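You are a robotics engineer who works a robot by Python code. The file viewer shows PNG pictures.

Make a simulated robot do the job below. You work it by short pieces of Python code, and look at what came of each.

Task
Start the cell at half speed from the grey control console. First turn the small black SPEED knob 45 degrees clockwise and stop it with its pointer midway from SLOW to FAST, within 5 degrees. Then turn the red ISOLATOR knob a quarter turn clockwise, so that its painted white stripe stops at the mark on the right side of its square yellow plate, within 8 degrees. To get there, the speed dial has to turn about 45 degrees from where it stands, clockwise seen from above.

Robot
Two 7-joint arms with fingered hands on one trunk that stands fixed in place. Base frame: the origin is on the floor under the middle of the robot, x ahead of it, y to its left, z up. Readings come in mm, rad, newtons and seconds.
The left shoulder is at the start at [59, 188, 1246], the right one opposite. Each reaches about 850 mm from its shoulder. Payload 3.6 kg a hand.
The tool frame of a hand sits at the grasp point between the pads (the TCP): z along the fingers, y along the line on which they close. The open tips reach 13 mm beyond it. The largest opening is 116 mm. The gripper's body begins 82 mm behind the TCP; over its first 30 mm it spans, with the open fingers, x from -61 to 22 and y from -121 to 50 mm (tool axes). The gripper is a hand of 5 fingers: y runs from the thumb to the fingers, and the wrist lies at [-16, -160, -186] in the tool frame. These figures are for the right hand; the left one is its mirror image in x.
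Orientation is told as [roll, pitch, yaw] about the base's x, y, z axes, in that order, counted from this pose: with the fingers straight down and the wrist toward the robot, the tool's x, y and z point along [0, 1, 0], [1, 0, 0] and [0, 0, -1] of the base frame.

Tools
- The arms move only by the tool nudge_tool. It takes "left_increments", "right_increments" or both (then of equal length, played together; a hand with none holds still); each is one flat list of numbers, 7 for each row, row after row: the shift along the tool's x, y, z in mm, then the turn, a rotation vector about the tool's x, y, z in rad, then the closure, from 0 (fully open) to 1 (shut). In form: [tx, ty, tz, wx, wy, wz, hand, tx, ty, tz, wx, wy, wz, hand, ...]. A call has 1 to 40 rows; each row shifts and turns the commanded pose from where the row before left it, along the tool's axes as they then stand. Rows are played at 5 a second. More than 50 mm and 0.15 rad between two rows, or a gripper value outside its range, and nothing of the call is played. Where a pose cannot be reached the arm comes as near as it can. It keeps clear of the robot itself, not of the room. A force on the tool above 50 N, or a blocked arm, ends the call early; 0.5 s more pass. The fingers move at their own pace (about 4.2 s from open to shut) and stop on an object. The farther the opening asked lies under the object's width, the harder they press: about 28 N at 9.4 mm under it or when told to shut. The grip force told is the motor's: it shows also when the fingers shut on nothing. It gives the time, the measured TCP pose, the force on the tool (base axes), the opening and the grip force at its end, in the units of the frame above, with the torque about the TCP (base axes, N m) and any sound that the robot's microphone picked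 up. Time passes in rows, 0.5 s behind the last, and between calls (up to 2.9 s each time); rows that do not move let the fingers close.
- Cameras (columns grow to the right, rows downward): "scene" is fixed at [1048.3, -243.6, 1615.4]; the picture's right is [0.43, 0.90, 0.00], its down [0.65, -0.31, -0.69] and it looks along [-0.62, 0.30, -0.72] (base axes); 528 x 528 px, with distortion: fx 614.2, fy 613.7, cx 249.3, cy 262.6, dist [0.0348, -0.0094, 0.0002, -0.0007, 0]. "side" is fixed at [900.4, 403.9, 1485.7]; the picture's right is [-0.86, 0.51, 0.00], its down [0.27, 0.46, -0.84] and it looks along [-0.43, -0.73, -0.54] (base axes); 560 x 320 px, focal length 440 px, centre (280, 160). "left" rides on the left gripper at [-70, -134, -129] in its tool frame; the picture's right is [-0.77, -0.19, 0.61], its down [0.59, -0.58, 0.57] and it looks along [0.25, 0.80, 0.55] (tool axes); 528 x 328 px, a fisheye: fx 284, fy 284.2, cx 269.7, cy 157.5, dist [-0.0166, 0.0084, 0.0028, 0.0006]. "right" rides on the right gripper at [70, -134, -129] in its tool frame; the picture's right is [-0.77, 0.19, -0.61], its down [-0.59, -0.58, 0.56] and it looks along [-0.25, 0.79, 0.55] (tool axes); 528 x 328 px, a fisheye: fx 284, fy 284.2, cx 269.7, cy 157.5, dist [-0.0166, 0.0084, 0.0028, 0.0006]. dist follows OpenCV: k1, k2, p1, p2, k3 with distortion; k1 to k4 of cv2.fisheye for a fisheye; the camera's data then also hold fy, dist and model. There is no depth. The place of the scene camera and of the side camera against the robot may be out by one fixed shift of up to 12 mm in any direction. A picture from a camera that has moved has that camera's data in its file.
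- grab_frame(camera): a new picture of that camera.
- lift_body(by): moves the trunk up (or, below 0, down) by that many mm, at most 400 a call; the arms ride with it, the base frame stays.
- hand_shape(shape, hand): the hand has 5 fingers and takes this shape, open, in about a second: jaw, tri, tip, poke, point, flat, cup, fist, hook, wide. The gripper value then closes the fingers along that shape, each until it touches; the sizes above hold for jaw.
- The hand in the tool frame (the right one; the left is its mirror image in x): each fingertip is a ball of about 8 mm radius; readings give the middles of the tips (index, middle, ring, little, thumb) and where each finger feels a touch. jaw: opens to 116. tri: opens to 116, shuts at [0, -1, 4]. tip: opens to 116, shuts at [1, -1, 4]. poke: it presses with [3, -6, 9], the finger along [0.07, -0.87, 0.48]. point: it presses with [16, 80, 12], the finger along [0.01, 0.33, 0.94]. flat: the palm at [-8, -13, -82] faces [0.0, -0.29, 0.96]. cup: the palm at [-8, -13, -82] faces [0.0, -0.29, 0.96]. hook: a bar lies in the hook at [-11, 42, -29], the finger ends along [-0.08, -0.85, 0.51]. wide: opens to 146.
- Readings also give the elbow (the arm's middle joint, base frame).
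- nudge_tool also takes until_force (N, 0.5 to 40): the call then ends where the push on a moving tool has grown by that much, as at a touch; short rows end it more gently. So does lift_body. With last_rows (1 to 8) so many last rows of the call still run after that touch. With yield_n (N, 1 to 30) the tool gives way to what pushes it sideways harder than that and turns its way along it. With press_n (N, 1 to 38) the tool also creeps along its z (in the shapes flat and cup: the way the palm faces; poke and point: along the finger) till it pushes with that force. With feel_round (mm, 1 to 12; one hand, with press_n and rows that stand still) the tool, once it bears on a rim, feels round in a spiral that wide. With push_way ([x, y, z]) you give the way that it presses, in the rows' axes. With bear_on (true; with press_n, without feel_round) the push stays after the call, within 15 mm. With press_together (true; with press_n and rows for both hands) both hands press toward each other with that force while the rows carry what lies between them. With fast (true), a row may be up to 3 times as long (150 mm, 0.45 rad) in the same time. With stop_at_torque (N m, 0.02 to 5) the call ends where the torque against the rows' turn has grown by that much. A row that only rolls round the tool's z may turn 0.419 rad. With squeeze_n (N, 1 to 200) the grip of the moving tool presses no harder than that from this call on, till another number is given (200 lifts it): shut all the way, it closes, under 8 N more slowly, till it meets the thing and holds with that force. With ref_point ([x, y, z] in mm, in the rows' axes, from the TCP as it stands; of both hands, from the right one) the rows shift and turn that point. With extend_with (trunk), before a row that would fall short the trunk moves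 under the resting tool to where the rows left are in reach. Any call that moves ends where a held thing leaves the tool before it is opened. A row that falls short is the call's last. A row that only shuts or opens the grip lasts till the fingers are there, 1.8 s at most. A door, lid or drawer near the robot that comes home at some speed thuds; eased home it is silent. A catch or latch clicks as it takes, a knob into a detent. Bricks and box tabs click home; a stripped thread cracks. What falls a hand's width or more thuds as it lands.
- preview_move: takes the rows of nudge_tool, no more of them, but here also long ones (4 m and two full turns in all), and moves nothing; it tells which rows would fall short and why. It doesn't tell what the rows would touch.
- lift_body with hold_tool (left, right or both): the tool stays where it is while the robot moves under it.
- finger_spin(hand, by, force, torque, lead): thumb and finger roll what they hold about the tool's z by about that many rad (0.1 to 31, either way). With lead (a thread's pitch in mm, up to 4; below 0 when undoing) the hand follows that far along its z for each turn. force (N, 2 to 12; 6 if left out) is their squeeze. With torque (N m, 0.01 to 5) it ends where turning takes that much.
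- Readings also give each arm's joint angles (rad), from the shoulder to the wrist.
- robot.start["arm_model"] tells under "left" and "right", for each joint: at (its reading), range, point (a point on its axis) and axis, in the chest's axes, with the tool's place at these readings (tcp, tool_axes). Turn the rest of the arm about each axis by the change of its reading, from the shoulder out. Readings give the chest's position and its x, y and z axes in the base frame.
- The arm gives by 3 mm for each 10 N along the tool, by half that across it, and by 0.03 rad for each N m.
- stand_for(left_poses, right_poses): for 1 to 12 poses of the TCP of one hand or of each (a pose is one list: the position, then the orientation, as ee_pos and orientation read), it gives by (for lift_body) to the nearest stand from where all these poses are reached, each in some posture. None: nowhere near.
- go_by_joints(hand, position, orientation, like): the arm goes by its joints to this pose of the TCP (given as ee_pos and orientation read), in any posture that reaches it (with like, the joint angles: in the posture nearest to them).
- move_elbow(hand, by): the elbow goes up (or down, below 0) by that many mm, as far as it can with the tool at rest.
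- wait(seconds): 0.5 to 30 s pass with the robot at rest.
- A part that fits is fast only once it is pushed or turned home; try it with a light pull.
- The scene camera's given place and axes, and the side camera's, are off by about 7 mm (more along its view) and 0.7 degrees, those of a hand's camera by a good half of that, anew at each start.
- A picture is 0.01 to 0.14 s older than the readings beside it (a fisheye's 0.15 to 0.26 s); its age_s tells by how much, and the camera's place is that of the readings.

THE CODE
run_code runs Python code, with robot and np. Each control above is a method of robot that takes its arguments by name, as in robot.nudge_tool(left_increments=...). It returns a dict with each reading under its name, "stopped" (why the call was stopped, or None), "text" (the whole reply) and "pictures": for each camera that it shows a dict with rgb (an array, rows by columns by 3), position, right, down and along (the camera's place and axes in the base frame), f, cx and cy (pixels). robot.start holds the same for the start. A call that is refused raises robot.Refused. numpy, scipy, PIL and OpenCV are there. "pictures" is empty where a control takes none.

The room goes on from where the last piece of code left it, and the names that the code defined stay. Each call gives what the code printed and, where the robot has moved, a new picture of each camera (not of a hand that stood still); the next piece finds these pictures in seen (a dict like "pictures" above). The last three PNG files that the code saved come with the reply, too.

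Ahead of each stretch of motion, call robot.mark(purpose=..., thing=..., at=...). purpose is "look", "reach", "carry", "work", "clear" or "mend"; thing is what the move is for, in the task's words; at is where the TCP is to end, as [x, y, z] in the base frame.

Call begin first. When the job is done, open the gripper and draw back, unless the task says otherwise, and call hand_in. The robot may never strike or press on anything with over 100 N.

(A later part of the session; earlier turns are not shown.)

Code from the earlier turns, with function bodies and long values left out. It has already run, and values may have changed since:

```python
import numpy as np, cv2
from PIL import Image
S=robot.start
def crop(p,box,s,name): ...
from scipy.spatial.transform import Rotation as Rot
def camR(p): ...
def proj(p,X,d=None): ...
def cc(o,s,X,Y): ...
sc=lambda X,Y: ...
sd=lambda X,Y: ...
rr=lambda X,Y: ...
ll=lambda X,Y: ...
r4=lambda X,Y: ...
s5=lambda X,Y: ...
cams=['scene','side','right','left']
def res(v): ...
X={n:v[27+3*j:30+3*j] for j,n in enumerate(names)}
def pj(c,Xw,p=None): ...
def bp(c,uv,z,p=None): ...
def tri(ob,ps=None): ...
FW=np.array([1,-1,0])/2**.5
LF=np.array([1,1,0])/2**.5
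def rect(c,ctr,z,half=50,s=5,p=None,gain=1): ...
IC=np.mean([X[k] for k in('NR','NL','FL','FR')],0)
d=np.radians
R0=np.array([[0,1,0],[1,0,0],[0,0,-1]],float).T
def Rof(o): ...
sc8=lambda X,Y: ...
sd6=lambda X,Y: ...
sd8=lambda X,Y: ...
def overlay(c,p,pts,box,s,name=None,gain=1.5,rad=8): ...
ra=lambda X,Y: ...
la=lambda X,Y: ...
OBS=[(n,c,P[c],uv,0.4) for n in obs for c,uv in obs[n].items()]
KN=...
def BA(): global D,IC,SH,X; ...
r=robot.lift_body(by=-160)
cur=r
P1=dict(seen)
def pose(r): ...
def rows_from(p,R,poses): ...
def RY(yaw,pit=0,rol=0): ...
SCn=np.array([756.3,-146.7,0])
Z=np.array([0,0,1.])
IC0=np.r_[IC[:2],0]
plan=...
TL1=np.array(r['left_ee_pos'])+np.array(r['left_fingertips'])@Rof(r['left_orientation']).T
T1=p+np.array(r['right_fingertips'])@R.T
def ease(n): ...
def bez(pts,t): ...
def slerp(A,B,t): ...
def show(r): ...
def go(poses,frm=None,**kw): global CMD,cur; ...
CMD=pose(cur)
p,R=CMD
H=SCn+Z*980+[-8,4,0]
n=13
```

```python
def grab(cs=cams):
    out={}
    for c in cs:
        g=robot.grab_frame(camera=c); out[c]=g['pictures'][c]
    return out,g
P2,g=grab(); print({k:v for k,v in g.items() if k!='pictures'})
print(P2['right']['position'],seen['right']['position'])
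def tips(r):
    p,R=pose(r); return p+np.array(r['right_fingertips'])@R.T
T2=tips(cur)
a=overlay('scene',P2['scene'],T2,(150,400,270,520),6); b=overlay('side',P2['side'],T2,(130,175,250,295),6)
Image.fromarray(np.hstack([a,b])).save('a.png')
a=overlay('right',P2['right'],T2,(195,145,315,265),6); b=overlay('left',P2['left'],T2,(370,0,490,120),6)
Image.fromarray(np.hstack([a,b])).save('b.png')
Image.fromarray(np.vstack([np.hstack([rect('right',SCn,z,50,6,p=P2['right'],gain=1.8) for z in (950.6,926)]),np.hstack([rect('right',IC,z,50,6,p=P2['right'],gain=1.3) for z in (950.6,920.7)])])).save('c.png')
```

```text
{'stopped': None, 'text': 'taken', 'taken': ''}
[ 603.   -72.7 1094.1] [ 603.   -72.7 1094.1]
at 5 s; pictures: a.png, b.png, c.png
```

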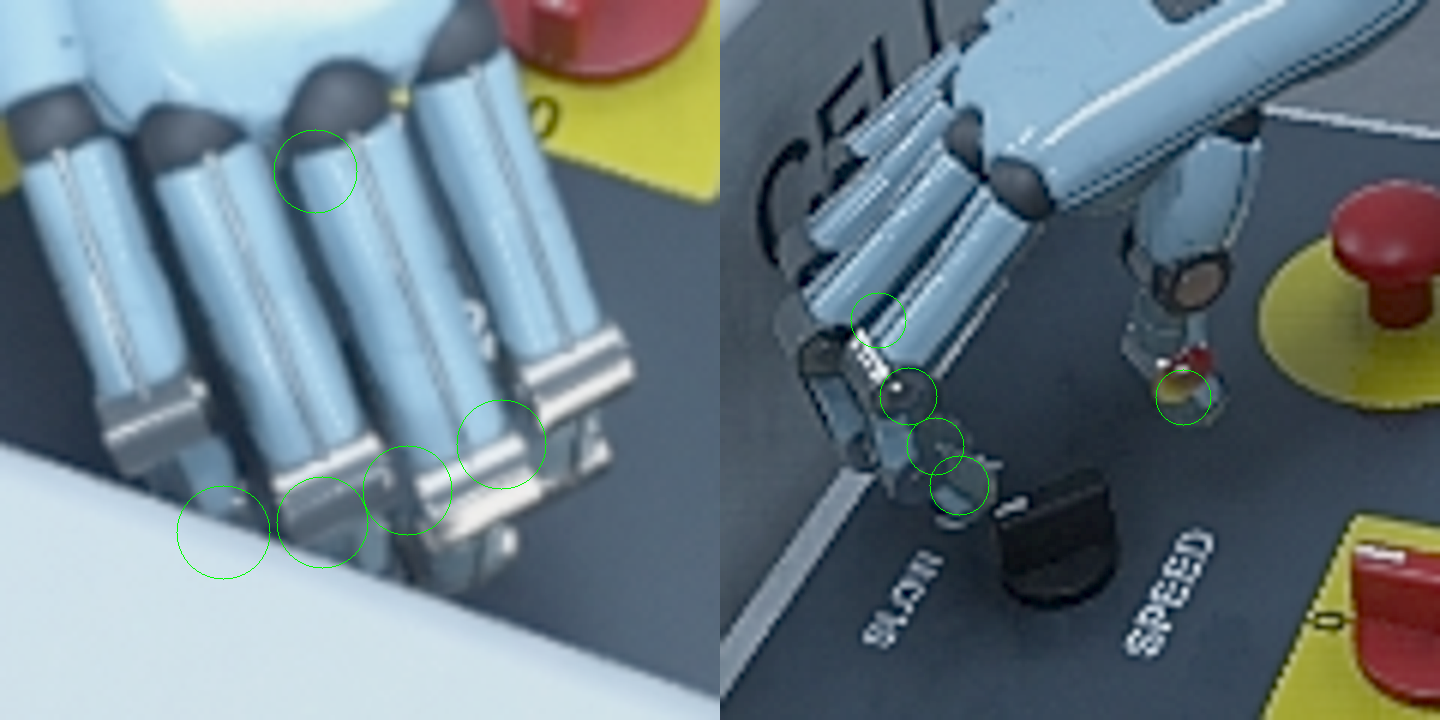

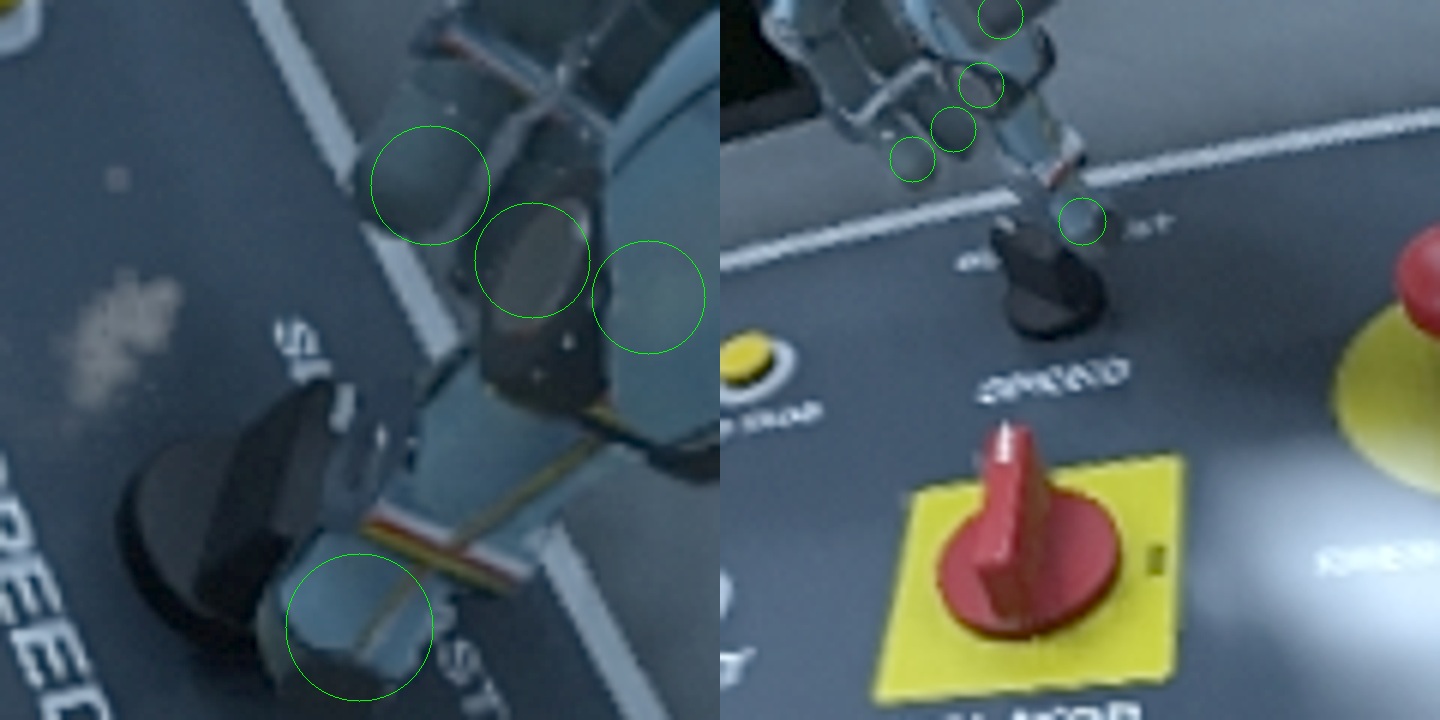

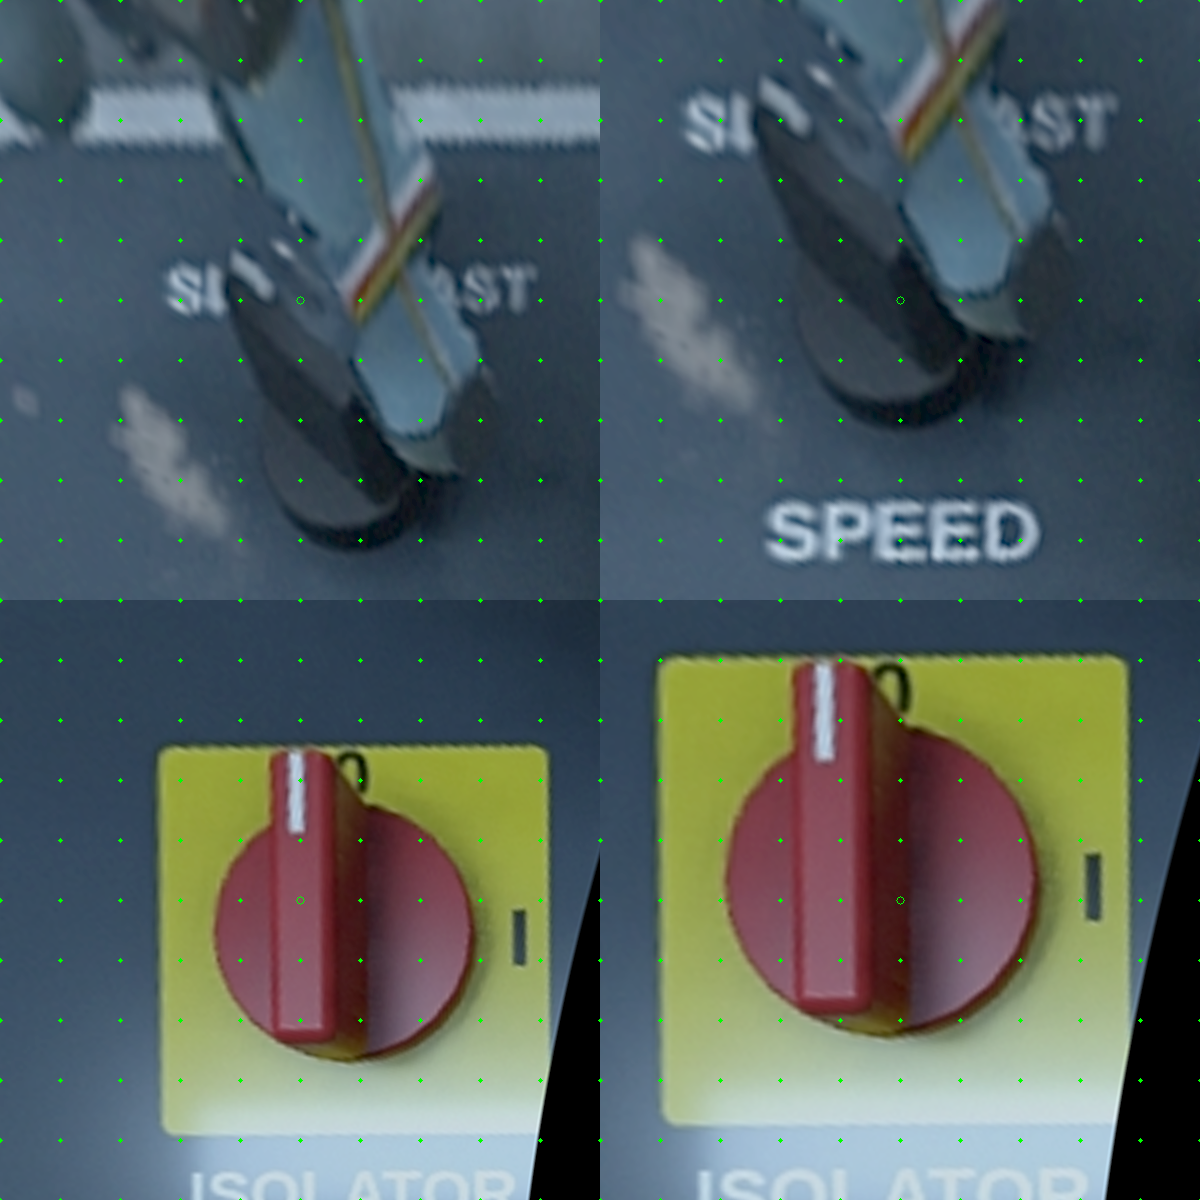

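```python
def unrect(c,p,ctr,z,dx,dy,s): return pj(c,np.array([ctr[0],ctr[1],z])-dx/s*LF-dy/s*FW,p)[0]
for n,(x,y) in dict(FL=(657,656),FR=(1128,655),NR=(1132,1126),NL=(663,1125),markI=(1094,887)).items():
    OBS.append((n,'right',P2['right'],unrect('right',P2['right'],IC,920.7,x-900,y-900,6),.8))
OBS.append(('istripe','right',P2['right'],unrect('right',P2['right'],IC,950.6,296-300,791-900,6),.7))
OBS.append(('sstripe','right',P2['right'],cc((195,145),6,344,405),.7))
KN+=[('right',P2['right'],T2[0],cc((195,145),6,416,180),1.2),('left',P2['left'],T2[0],cc((370,0),6,917-720,165),.7),('left',P2['left'],T2[4],cc((370,0),6,1087-720,228),.8),
 ('side',P2['side'],T2[0],cc((130,175),6,962-720,495),.7),('side',P1['side'],T1[0],cc((210,100),10,293,508),.5),('side',P1['side'],T1[4],cc((210,100),10,811,322),.5),
 ('scene',P1['scene'],TL1[0],cc((290,110),8,517,665),.7),('scene',P1['scene'],TL1[4],cc((290,110),8,153,213),.7)]
o=BA()
print('speed centre',X['sstripe']-[10.5,0,0],'plate yaw',[np.degrees(np.arctan2(*(X[a]-X[b])[1::-1])) for a,b in (('FL','NL'),('FR','NR'),('NL','NR'),('FL','FR'),('pFR','pNR'))])
p,R=pose(cur)
for n,a,b in (('idx pip',(578,378),(893-720,375)),('mid pip',(482,492),(835-720,345)),('mid dip',(465,555),(872-720,455)),('ring pip',(330,490),(805-720,265))):
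    x,f=tri(dict(scene=cc((150,400),6,*a),side=cc((130,175),6,*b)),P2); print(n,R.T@(x-p),f,'FW',x@FW)
print('wall FW',(X['sstripe']-[10.5,0,0])@FW+82)
```

```text
41.586460673009384 117 {'scene': array([ 1.611,  5.222,  2.048, -0.001,  0.004, -0.001]), 'side': array([ 2.123, -2.747,  5.98 ,  0.004,  0.002,  0.005]), 'right': array([ 1.885, -0.032, -6.46 ,  0.002,  0.002,  0.001]), 'left': array([ 5.803,  0.595,  0.647, -0.003,  0.003,  0.   ])} [0.958 2.788 5.809]
FL [731.642 -65.824 920.838] [0.641 0.57  0.885]
FR [ 674.734 -122.513  921.062] [0.602 0.601 0.885]
NL [674.577  -9.128 920.243] [0.626 0.566 0.896]
NR [617.936 -65.942 920.888] [0.596 0.55  0.907]
blue [755.975   8.37  926.464] [0.723 0.631 1.092]
estop [ 622.014 -196.764  953.615] [0.618 0.665 0.854]
istripe [687.173 -78.185 950.398] [0.584 0.532 0.807]
mark0 [699.86  -89.685 920.894] [0.681 0.637 0.968]
markI [651.332 -90.394 920.916] [0.592 0.563 0.892]
pFR [ 652.44  -351.74   919.555] [0.872 0.968 1.212]
pNR [ 459.018 -161.679  918.372] [0.746 0.738 1.037]
sstripe [ 767.226 -146.496  950.408] [0.669 0.662 0.826]
yel [833.307 -68.71  927.973] [0.763 0.685 1.127]
IC [674.722 -65.852 920.758]
speed centre [ 756.726 -146.496  950.408] plate yaw [np.float64(-44.81428966352548), np.float64(-44.885992008836816), np.float64(45.08754842456999), np.float64(44.88923398810271), np.float64(-44.49772649448718)]
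idx pip [ 15.646  52.615 -43.988] [-0.71  -1.08  -1.446  1.3  ] FW 654.3804309857983
mid pip [ -6.122  61.685 -40.192] [-0.872 -1.303 -1.83   1.626] FW 676.3877490878639
mid dip [-6.499 52.286 -1.928] [-0.145 -0.213 -0.297  0.26 ] FW 672.4325678616106
ring pip [-29.505  58.565 -52.075] [ 0.076  0.116  0.167 -0.152] FW 689.9534155962859
wall FW 720.6737106507472
at 5 s; pictures: none, as the robot has not moved
```

```python
SCn=np.array([756.6,-146.5,0]); IC0=np.r_[IC[:2],0]
CMD=pose(cur); p,R=CMD
G=SCn+[0,.3,944]
robot.mark(purpose="reach",thing="small black SPEED knob",at=[float(x) for x in G])
go([(bez([p,G+Z*26,G+Z*20,G],t),slerp(R,RY(0,-5),t),.55) for t in ease(6)])
P3,_=grab(); T3=tips(cur); print(T3-SCn)
def views(Pn,Tn,name='a.png'):
    a=overlay('right',Pn['right'],Tn,(200,140,320,270),5,gain=1.8); b=overlay('side',Pn['side'],Tn,(150,230,220,295),10,gain=1.8); c=overlay('left',Pn['left'],Tn,(395,10,455,75),10,gain=1.8)
    Image.fromarray(np.hstack([a,b,c])).save(name)
views(P3,T3)
```

```text
stopped: None
time: 7.1
right_ee_pos: [753.3, -146.0, 943.8]
right_orientation: [0.003, -0.096, -0.002]
right_force: [-0.4, 0.4, 0.2]
right_moment: [0.01, 0.01, -0.03]
right_grip_width: 52.9
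right_grip_force: 0.0
right_shape: jaw
right_fingertips: [[8.4, 33.0, 3.9], [-9.7, 33.4, 4.3], [-26.1, 35.2, -1.2], [-43.6, 37.1, -15.7], [0.0, -34.2, 5.4]]
right_joint angles: [1.299, 0.822, -0.667, 1.501, 0.634, -1.26, 0.784]
right_elbow: [366.0, -339.0, 1019.4]
right joints allow a turn about the tool's z of: [1.222, -1.047]
trunk travel left (down, up): [-266.0, 496.0]
chest position: [59.2, 0.5, 1075.7]
chest axes: [[0.9811, 0.0, -0.1936], [0.0, 1.0, 0.0001], [0.1936, -0.0001, 0.9811]]
aim [ 756.6 -146.2  944. ] [ 0. -5.  0.] got [ 0.172 -5.5   -0.115]
[[ 29.936   8.845 943.106]
 [ 30.342  -9.254 942.692]
 [ 31.578 -25.673 948.291]
 [ 32.049 -43.218 962.854]
 [-36.825   0.583 935.147]]
at 7 s; pictures: scene, right, side, a.png
```

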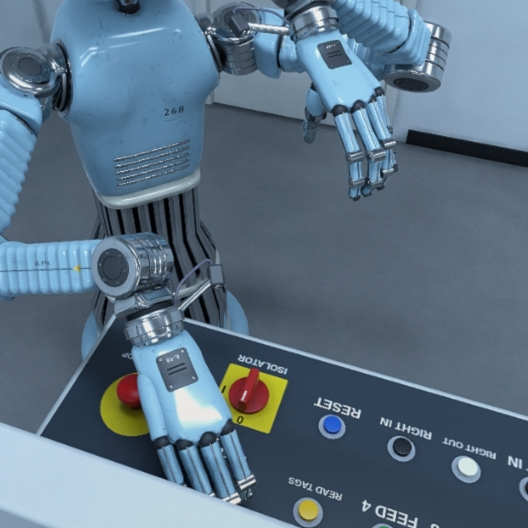

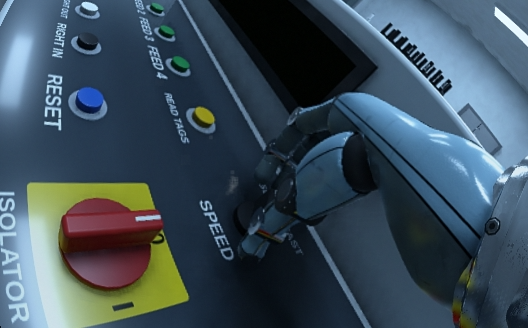

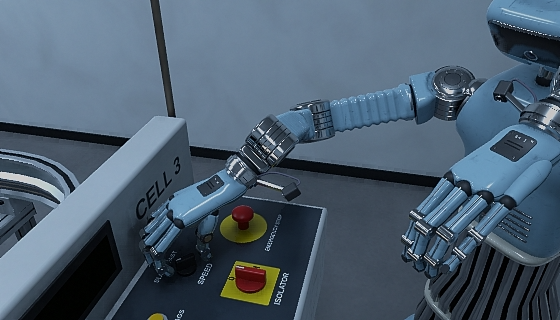

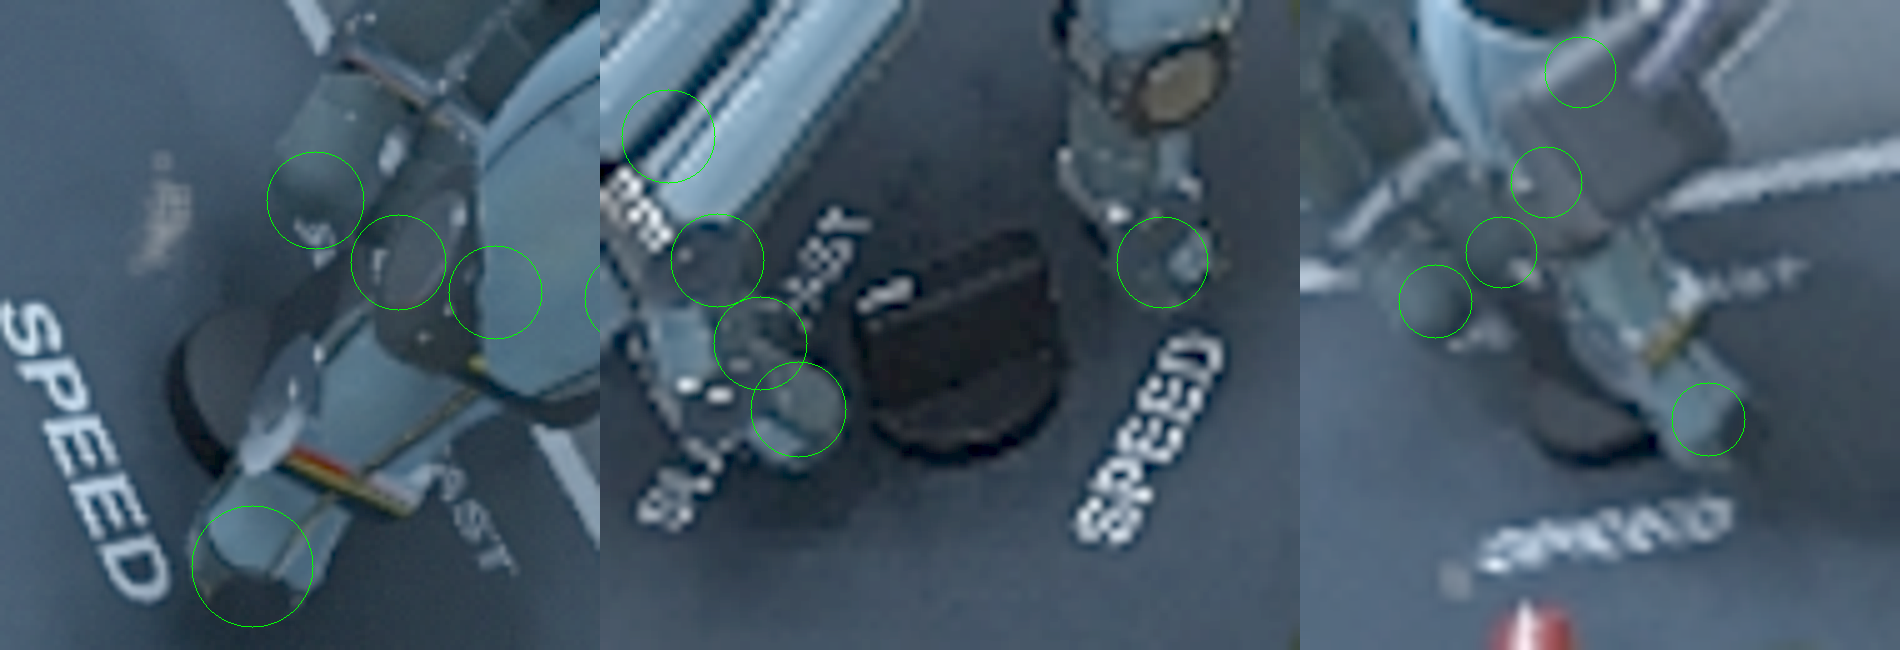

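```python
Image.fromarray(np.vstack([np.hstack([rect('right',SCn,919.5,50,6,p=q['right'],gain=1.8) for q in (P2,P3)]),np.hstack([rect('right',IC,920.7,50,6,p=q['right'],gain=1.3) for q in (P2,P3)])])).save('c.png')
p,R=pose(cur); print(R.T@(P3['right']['position']-p))
AM=S['arm_model']['right']
def fk(q,r):
    Rm=np.eye(3); t=np.zeros(3); pts=[]
    for a,pt,ax,qq in zip(AM['at'],AM['point'],AM['axis'],q):
        pt=np.array(pt); pts.append(Rm@pt+t); Rj=Rot.from_rotvec(np.array(ax)/np.linalg.norm(ax)*(qq-a)).as_matrix()
        t=t+Rm@(pt-Rj@pt); Rm=Rm@Rj
    C=np.array(r['chest axes']).T; c=np.array(r['chest position'])
    return c+C@(Rm@np.array(AM['tcp'])+t),C@Rm@np.array(AM['tool_axes']).T,c+np.array(pts)@C.T
print(fk(cur['right_joint angles'],cur)[0],fk([1.36, 0.838, -0.656, 1.506, 0.686, -1.328, 0.768],cur)[0])
```

```text
[  70.905 -132.944 -131.337]
[ 754.325 -144.461  945.972] [ 748.182 -143.657  978.027]
at 7 s; pictures: c.png
```

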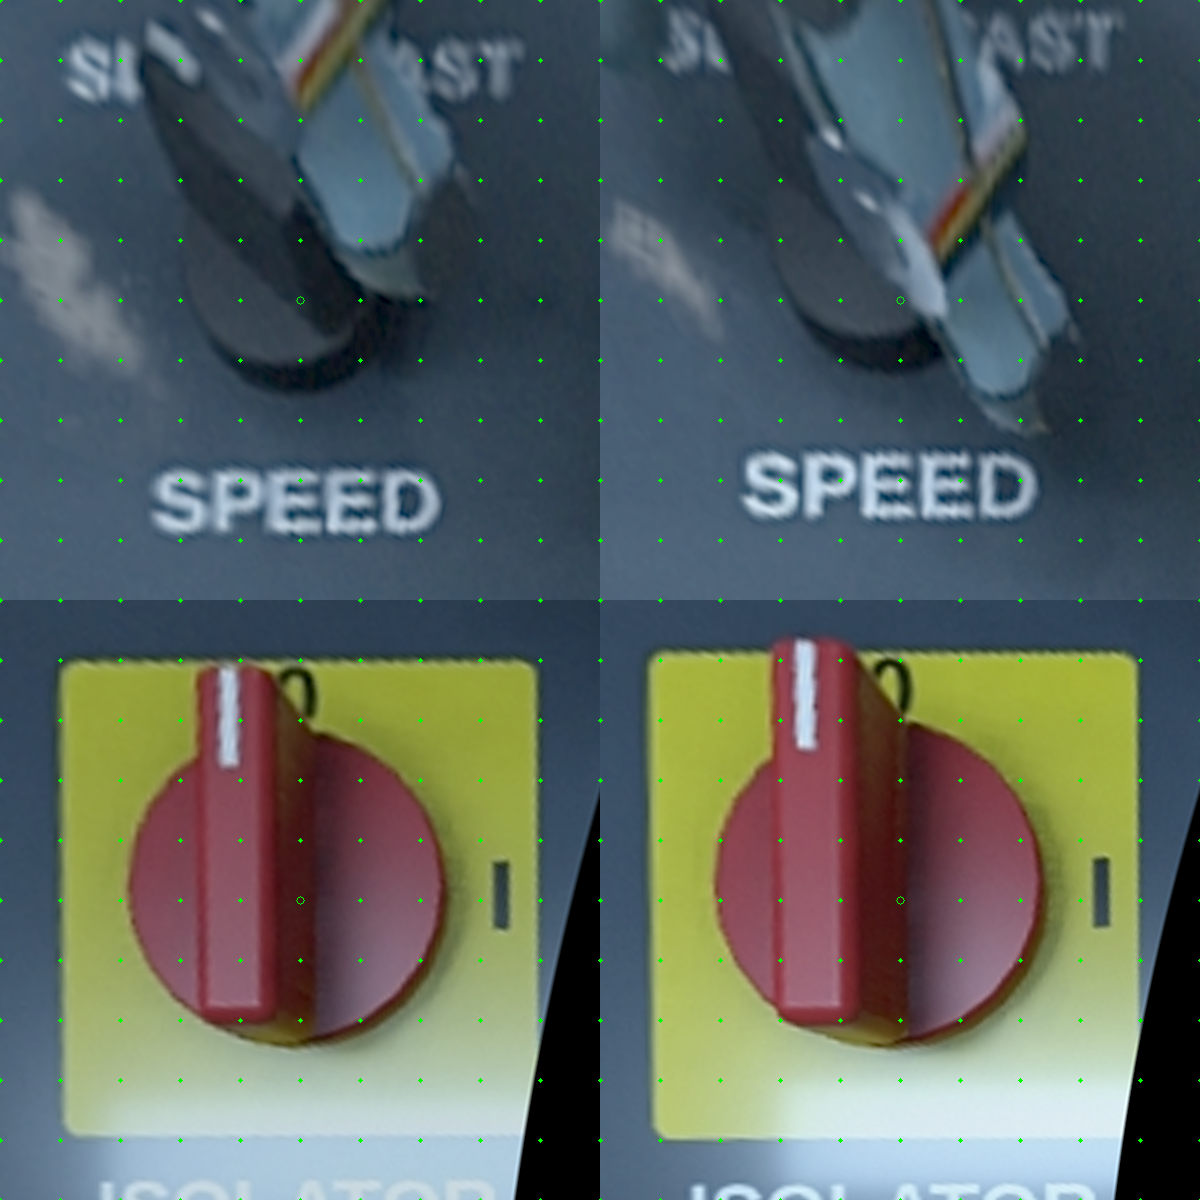

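```python
G=CMD[0]+[2.3,-.3,0]; p,R=CMD
robot.mark(purpose="reach",thing="small black SPEED knob",at=[756.0,-146.3,944.0])
go([(p+(G-p)*.6,R,.60),(G,R,.65),(G,R,.82),(G,R,.82),(G,R,.82)],squeeze_n=12)
P4,_=grab(); T4=tips(cur); print(T4-SCn); views(P4,T4)
```

```text
stopped: None
time: 10.4
right_ee_pos: [757.3, -144.5, 946.0]
right_orientation: [0.0, -0.092, 0.001]
right_force: [5.0, 0.8, 1.4]
right_mean force: [2.8, 0.05, 1.4]
right_moment: [-0.02, -0.01, 0.05]
right_grip_width: 23.3
right_grip_force: 0.0
right_shape: jaw
right_fingertips: [[8.2, 18.4, 4.8], [-9.2, 19.8, 4.1], [-26.9, 19.2, -1.8], [-43.7, 21.6, -16.0], [-2.0, -27.5, 4.8]]
right_touch: [[2.0, 15.9, 4.9], [-9.4, 15.0, 3.4], -, -, [1.5, -18.4, -6.1]]
right_joint angles: [1.307, 0.815, -0.668, 1.48, 0.637, -1.255, 0.773]
right_elbow: [369.9, -333.2, 1018.8]
right joints allow a turn about the tool's z of: [1.222, -1.047]
trunk travel left (down, up): [-266.0, 496.0]
chest position: [58.9, 0.0, 1076.3]
chest axes: [[0.981, 0.0, -0.194], [0.0, 1.0, 0.0], [0.194, 0.0, 0.981]]
aim [ 758.9 -146.5  944. ] [ 0. -5.  0.] got [ 0.    -5.271  0.057]
[[ 19.455  10.219 942.911]
 [ 20.802  -7.18  943.736]
 [ 19.68  -24.881 949.556]
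 [ 20.782 -41.68  963.917]
 [-26.241  -0.027 938.694]]
at 10 s; pictures: scene, right, side, a.png
```

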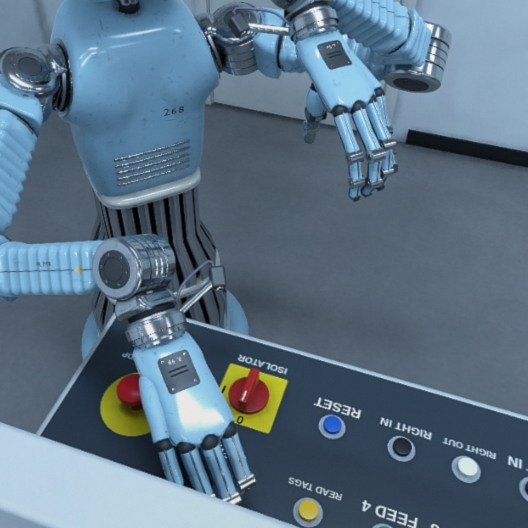

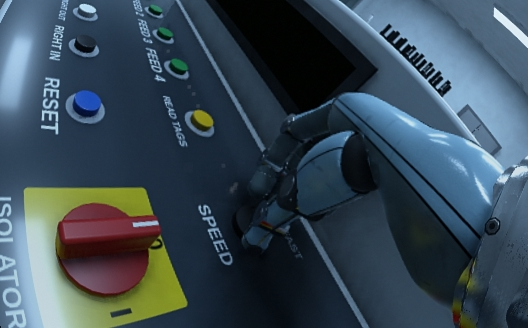

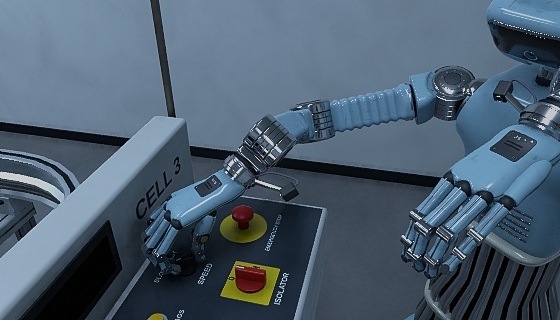

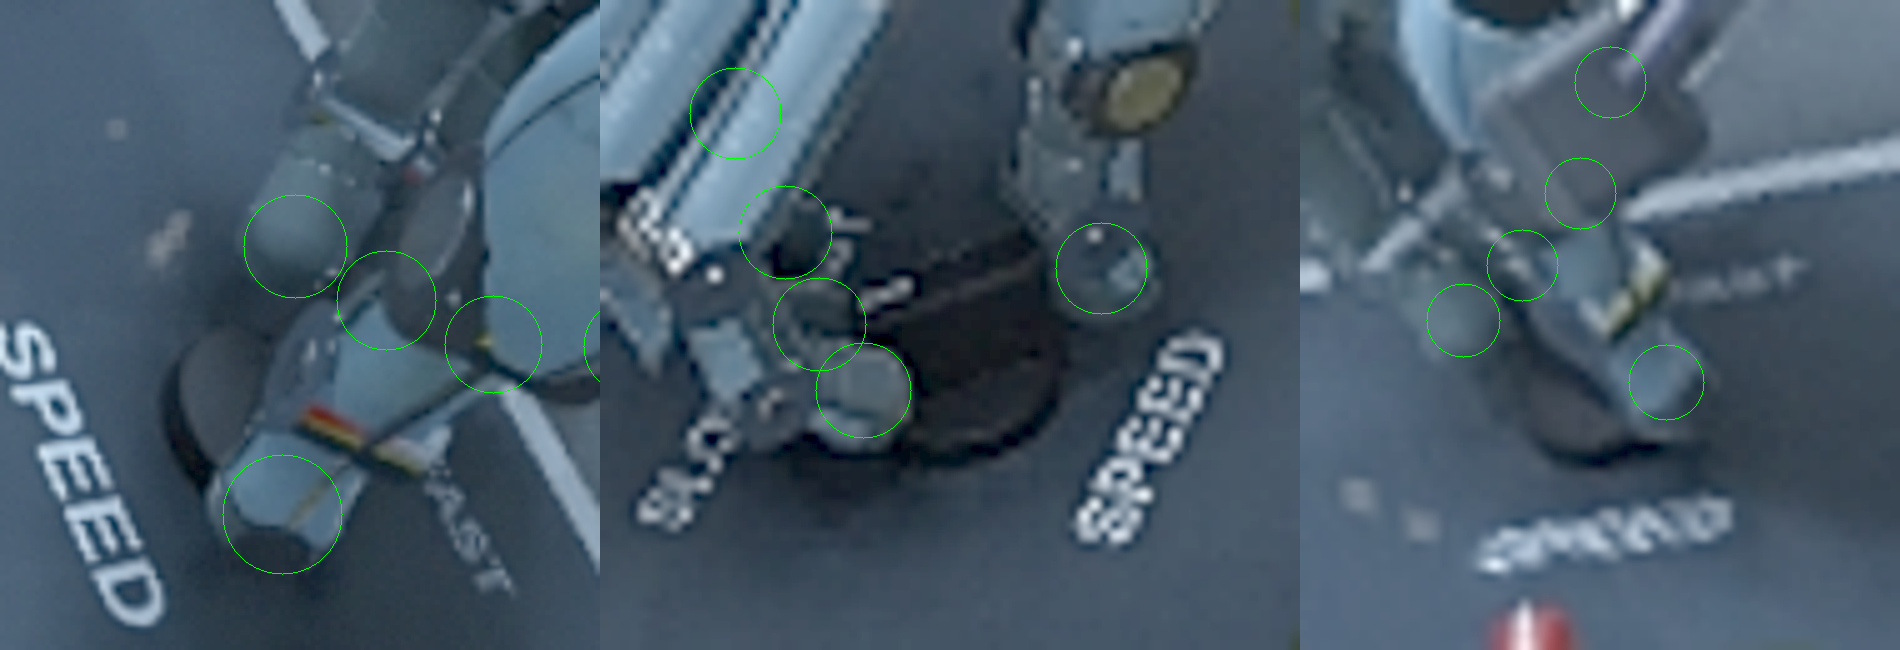

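```python
def turn(ctr,deg,n,g,shift=(0,0,0)):
    p,R=CMD; out=[]
    for t in ease(n):
        Q=Rot.from_euler('z',-d(deg)*t).as_matrix()
        out.append((ctr+Q@(p-ctr)+np.array(shift)*t,Q@R,g))
    return out
AX=CMD[0]+[-.8,-.6,0]
robot.mark(purpose="work",thing="small black SPEED knob",at=[757.0,-146.5,944.5])
go(turn(AX,45,10,.82),stop_at_torque=0.6)
P5,_=grab(); T5=tips(cur); print(T5-SCn); views(P5,T5)
Image.fromarray(np.vstack([np.hstack([rect('side',SCn,z,30,8,p=q['side'],gain=2) for q in (P1,P4,P5)]) for z in (950.4,926)])).save('b.png')
```

```text
stopped: None
time: 12.7
right_ee_pos: [760.6, -148.8, 944.3]
right_orientation: [0.007, -0.094, -0.787]
right_force: [5.4, -3.2, 2.2]
right_moment: [-0.04, -0.02, -0.01]
right_grip_width: 32.7
right_grip_force: 0.1
right_shape: jaw
right_fingertips: [[8.6, 17.8, 5.2], [-9.5, 18.4, 4.5], [-26.9, 19.2, -1.8], [-43.7, 21.6, -16.0], [-1.1, -28.5, 5.1]]
right_touch: [-, [-10.7, 13.7, 4.4], -, -, [0.7, -18.1, -7.1]]
right_joint angles: [1.534, 0.482, -0.803, 1.093, 0.25, -1.759, 1.356]
right_elbow: [409.2, -217.5, 1041.0]
right joints allow a turn about the tool's z of: [0.349, -1.745]
trunk travel left (down, up): [-266.0, 496.0]
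chest position: [58.4, 0.0, 1074.2]
chest axes: [[0.9808, -0.0004, -0.1948], [0.0005, 1.0, 0.0001], [0.1948, -0.0002, 0.9808]]
aim [ 759.09  -147.241  944.   ] [  0.  -5. -45.] got [  0.401  -5.386 -45.092]
[[ 22.968  -9.096 940.854]
 [ 10.529 -22.262 941.481]
 [ -1.672 -34.73  947.707]
 [-12.887 -47.416 961.952]
 [-16.447  16.705 936.54 ]]
at 13 s; pictures: scene, right, side, a.png, b.png
```

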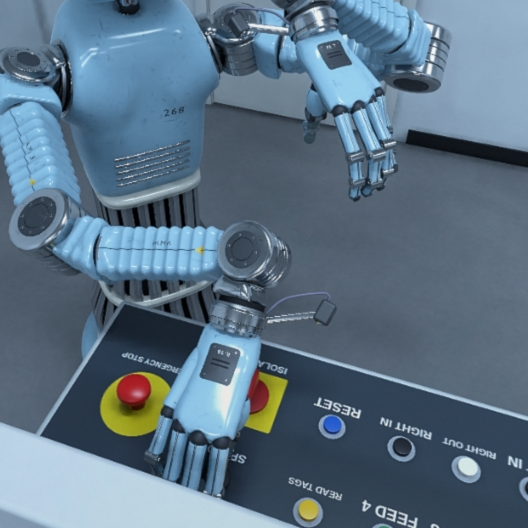

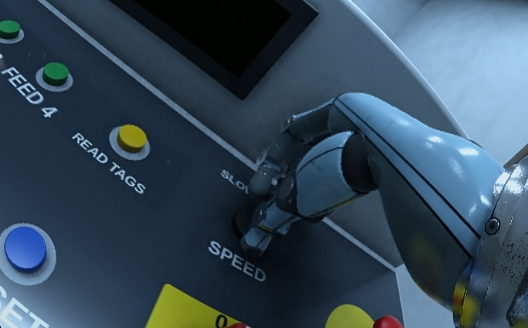

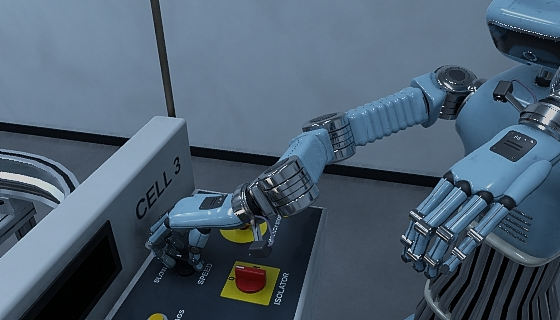

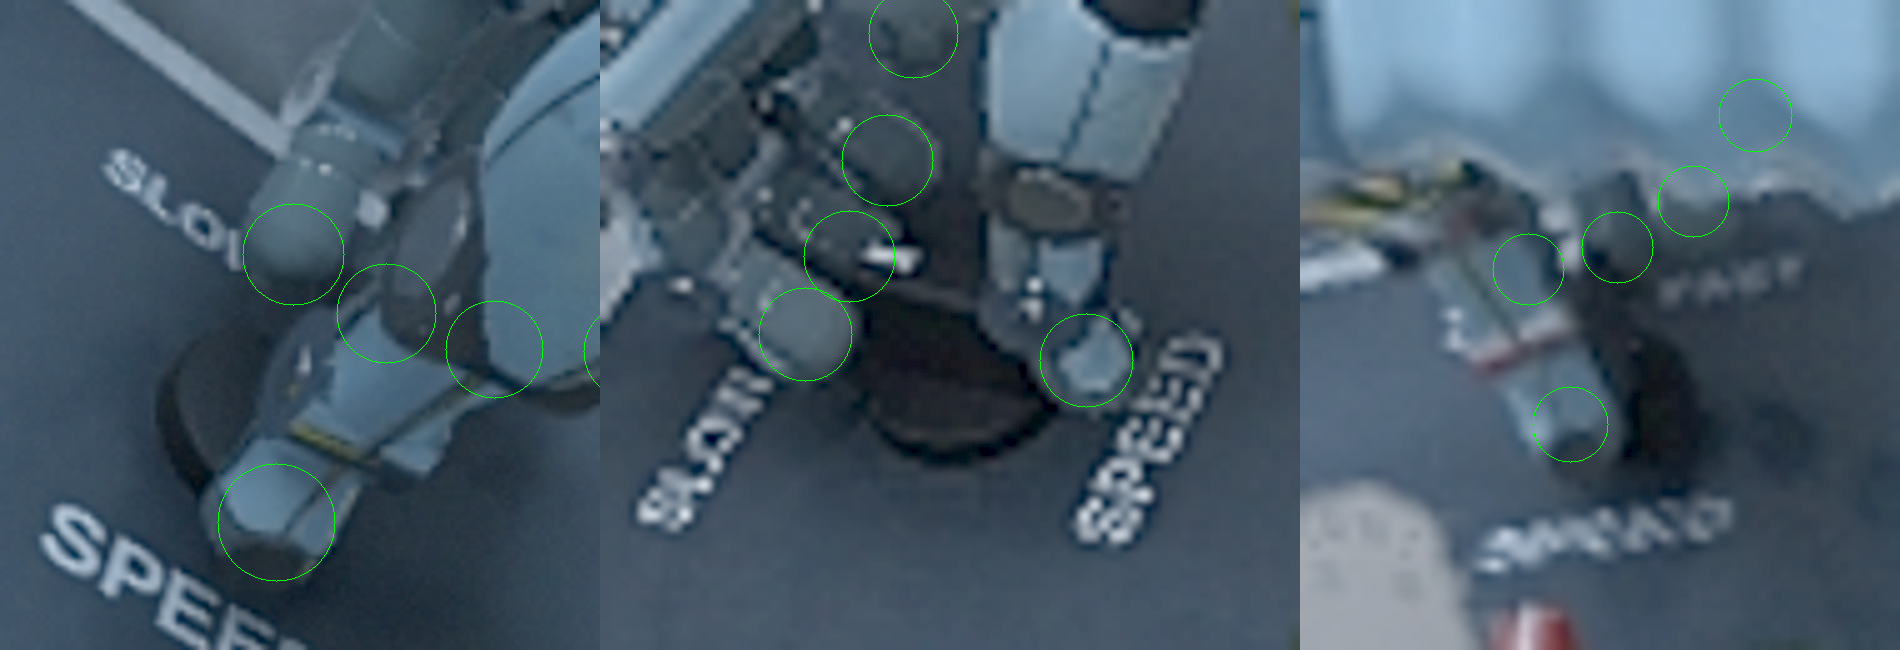

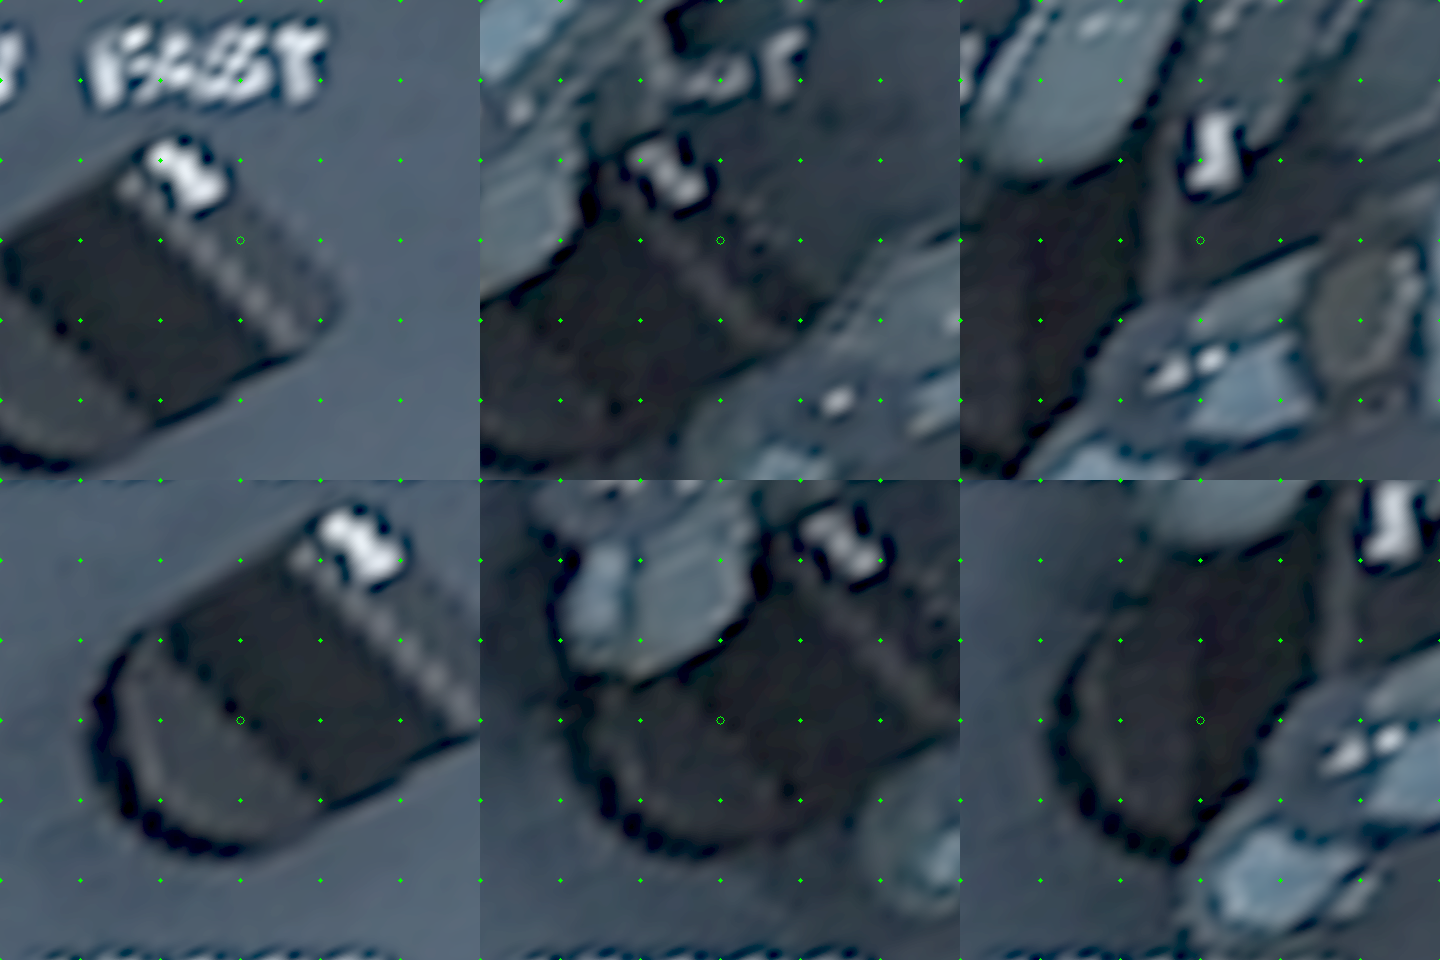

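```python
def avg(c,n=16):
    fr=[robot.grab_frame(camera=c)['pictures'][c] for _ in range(n)]
    p=dict(fr[-1]); p['f32']=np.mean([f['rgb'].astype(np.float32) for f in fr],0); p['rgb']=p['f32'].round().astype(np.uint8)
    p['sd']=np.std([f['rgb'].astype(np.float32) for f in fr],0).mean(); return p
def rectf(c,p,ctr,z,half,s,lo,hi):
    n=int(2*half*s); a=(np.arange(n)-n/2+.5)/s; U,V=np.meshgrid(a,a)
    W=np.array([ctr[0],ctr[1],z])-U.reshape(-1,1)*LF-V.reshape(-1,1)*FW
    uv=pj(c,W,p).astype(np.float32).reshape(n,n,2)
    g=cv2.remap(p.get('f32',p['rgb'].astype(np.float32)).mean(2),uv[...,0],uv[...,1],cv2.INTER_CUBIC)
    im=np.repeat((np.clip((g-lo)/(hi-lo),0,1)**.8*255).astype(np.uint8)[...,None],3,2).copy()
    for k in range(-int(half//5),int(half//5)+1):
        for m in range(-int(half//5),int(half//5)+1):
            cv2.circle(im,(int(n/2+k*5*s),int(n/2+m*5*s)),2 if (k or m) else 5,(0,255,0),-1 if (k or m) else 1)
    return im,g,a
A5={c:avg(c) for c in ('side','left','right')}; print([A5[c]['sd'] for c in A5])
im,g,a=rectf('side',A5['side'],SCn,950.4,30,10,5,50)
im2,g2,_=rectf('left',A5['left'],SCn,950.4,30,10,5,90)
im3,g3,_=rectf('right',A5['right'],SCn,926,30,10,5,50)
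Image.fromarray(np.hstack([im,im2,im3])).save('a.png')
for vv in range(-14,8,2):
    i=np.argmin(abs(a-vv)); row=g[i-8:i+8].mean(0); m=(a>-8)&(a<-3); print(vv,a[m][np.argmax(row[m])].round(2),end='; ')
print()
for vv in range(-2,22,2):
    i=np.argmin(abs(a-vv)); row=np.gradient(cv2.GaussianBlur(g,(0,0),5)[i-8:i+8].mean(0)); m=(a>-25)&(a<-18); print(vv,a[m][np.argmin(row[m])].round(2),end='; ')
print(); print(A5['side']['f32'].mean(2)[251:272,172:194].round().astype(int))
print(P1['side']['rgb'].mean(2)[251:272,172:197].round().astype(int))
```

```text
[np.float32(0.72330487), np.float32(4.1254725), np.float32(3.8206503)]
-14 -3.25; -12 -3.65; -10 -4.45; -8 -4.25; -6 -3.75; -4 -3.95; -2 -4.45; 0 -4.45; 2 -4.35; 4 -4.75; 6 -5.25; 
-2 -21.35; 0 -22.35; 2 -22.35; 4 -21.75; 6 -22.45; 8 -22.25; 10 -22.35; 12 -22.65; 14 -22.95; 16 -22.85; 18 -22.65; 20 -22.55; 
[[ 28  28  29  27  31  29  21   4   4   8   9  10  10  10  10  10   5  25  13  23  27  27]
 [ 28  29  27  26  27  27  44  25   4   8   9  10  10   9  10   8   6  44  20  11  15  25]
 [ 24  27  26  24  24  24  22  33   4   4   7   8   9  10   9   9   5  56  53  42  17  10]
 [ 40  23  22  24  16  67  18  12  10   4   4   6   8   9   9   9   5  49  53  41  33  19]
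 [ 18  24  27  18  57 152 168 141 122  63   8  10   8  11   8   8   5  46  51  42  44  22]
 [ 14  16  19  11   3  15  30  50 134  25   5  10  10  11  10  10   9  39  47  39  28  27]
 [  4   8  12  12  24  14   7   3  15   2   8  10  10  10  11  10   8  39  52  38  22  28]
 [ 33   3   6   3   7  12  14  17  20  20  16  11   9   9  10  10  16  21  61  42  28 156]
 [ 52  48   4   3   3   3   4   6  10  16  19  20  24  22  16  11  20  25  24  20  14  28]
 [ 52  50  35  10   3   4   4   4   4   3   4   7  11  17  21  20  30  26  25  23  68 123]
 [ 53  45  46  22   2   4   4   5   5   5   4   4   4   3   4   6  30  27  26  33  14  75]
 [ 54  45  43  26   2   4   4   4   4   5   5   5   5   5   4   3  24  28  26  22  17  21]
 [ 49  44  38  20   3   4   4   4   4   5   5   5   5   5   5   4   3  32  27  25  21  20]
 [ 45  43  32  10   5   4   4   5   4   4   4   5   5   5   5   5   4   3  27  29  27  25]
 [ 41  37  22   4   4   4   4   5   4   5   4   4   5   5   5   5   5   4   3   7  15  30]
 [ 31  22   8   2   4   7   4   4   5   4   4   4   5   5   5   5   5   4   4   3   1  31]
 [ 22  12   5   5   4   6   6   6   6   6   5   5   3   4   5   5   5   5   4   5   1  15]
 [  6  11  11   6   5   6   7   7   7   8   8   8   7   7   5   4   4   5   4   4   2   1]
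 [ 13   9  11  11   4   6   7   8   7   8   8   8   8  10   9  11   9   8   7   4   2   2]
 [ 13  11  11   5   5  12   6   7   8   9   9   9   9  10   9  10   9   9  10  12   9   7]
 [ 14  10   8   9   7  10   7   8   8  10   9   9   9  10  10  10   8   9  11  10   8   2]]
[[ 44 215  37  26  33  34  38  37  37  38  39  40  39  39  39  39  39  38  39  39  38  37  38  38  39]
 [197 160 157 153 144  36  37  38  37  40  39  40  40  39  38  39  39  39  43  39  37  40  38  37  39]
 [ 40  22  29  23  33  35  39  40  38  39  37  38  38  39  38  40  43  31  22  22  18  27  40  39  41]
 [ 47 138 176  40  33  37  34  38  39  37  37  38  40  43  35  29  18  23  24  27  24  16  35  38  40]
 [200  42 180  33  36  38  37  38  38  38  40  41  30  20  23  22  24  24  23  23  23  31  22  41  41]
 [ 40 190  67  25  36  37  37  37  37  33  29  19  23  23  24  23  22  24  28  46  45  32   8  38  39]
 [118 124  27  34  35  37  29  20  27  13  22  24  25  23  23  22  36  52  35  21  11   9   4  39  39]
 [ 67  29  34  38  19  23  31 137 191  29  21  22  23  27  47  46  27  15  10   8   7   7   5  35  40]
 [ 25  32  35  18  36 182 225 181 144  19  20  38  51  36  20  12   9   7   7   9  10   9   5  33  40]
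 [ 29  33  29  51 213 132  33  18  20  41  44  29  15  10   7   7   8   8   7   8   7   9   7  13  40]
 [ 30  35  31   7  38  19  26  48  33  20  13   9   7   8   8   9   9   7   8   7   8   9   7   7  38]
 [ 34  35  39  14  20  60  30  14  10   6   7   7   9   8   8   9   8   8   9   7   8   8   9   5  39]
 [ 37  34  39  21  10  15   7   6   8   8   8   8   8   9   8   9   7   8   7   8   7   7   7   5  34]
 [ 34  35  40  27  11   6   7   7   8   8   8   8   9   9   9   7   7   7   7   8   7   6   6   8  30]
 [ 33  35  38  29  12   7   8   8   8   8   7   8   8   7   7   7   7   6   6   5   4  12  19  13  24]
 [ 33  34  38  33  13   8   8   6   7   6   7   7   7   5   6   5   5   5   8  15  19  17  17  16  19]
 [ 32  34  37  37  16   7   7   6   6   6   6   5   7   6   5   4  12  13  19  18  16  17  17  15  18]
 [ 33  33  34  39  17   6   7   5   6   5   6   5   4   1  11  21  18  18  19  19  18  19  20   9  17]
 [ 31  33  33  36  20   6   5   4   6   4   3  11  15  21  20  18  18  18  19  19  18  22  11   4  20]
 [ 33  34  33  37  26   9   3   3   3  10  21  19  19  19  20  18  19  19  19  21  22  18   4   4  33]
 [ 33  33  33  34  27  12  17  14  17  20  19  18  17  19  19  19  19  20  22  27  20   3   2  20  36]]
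at 13 s; pictures: a.png
```

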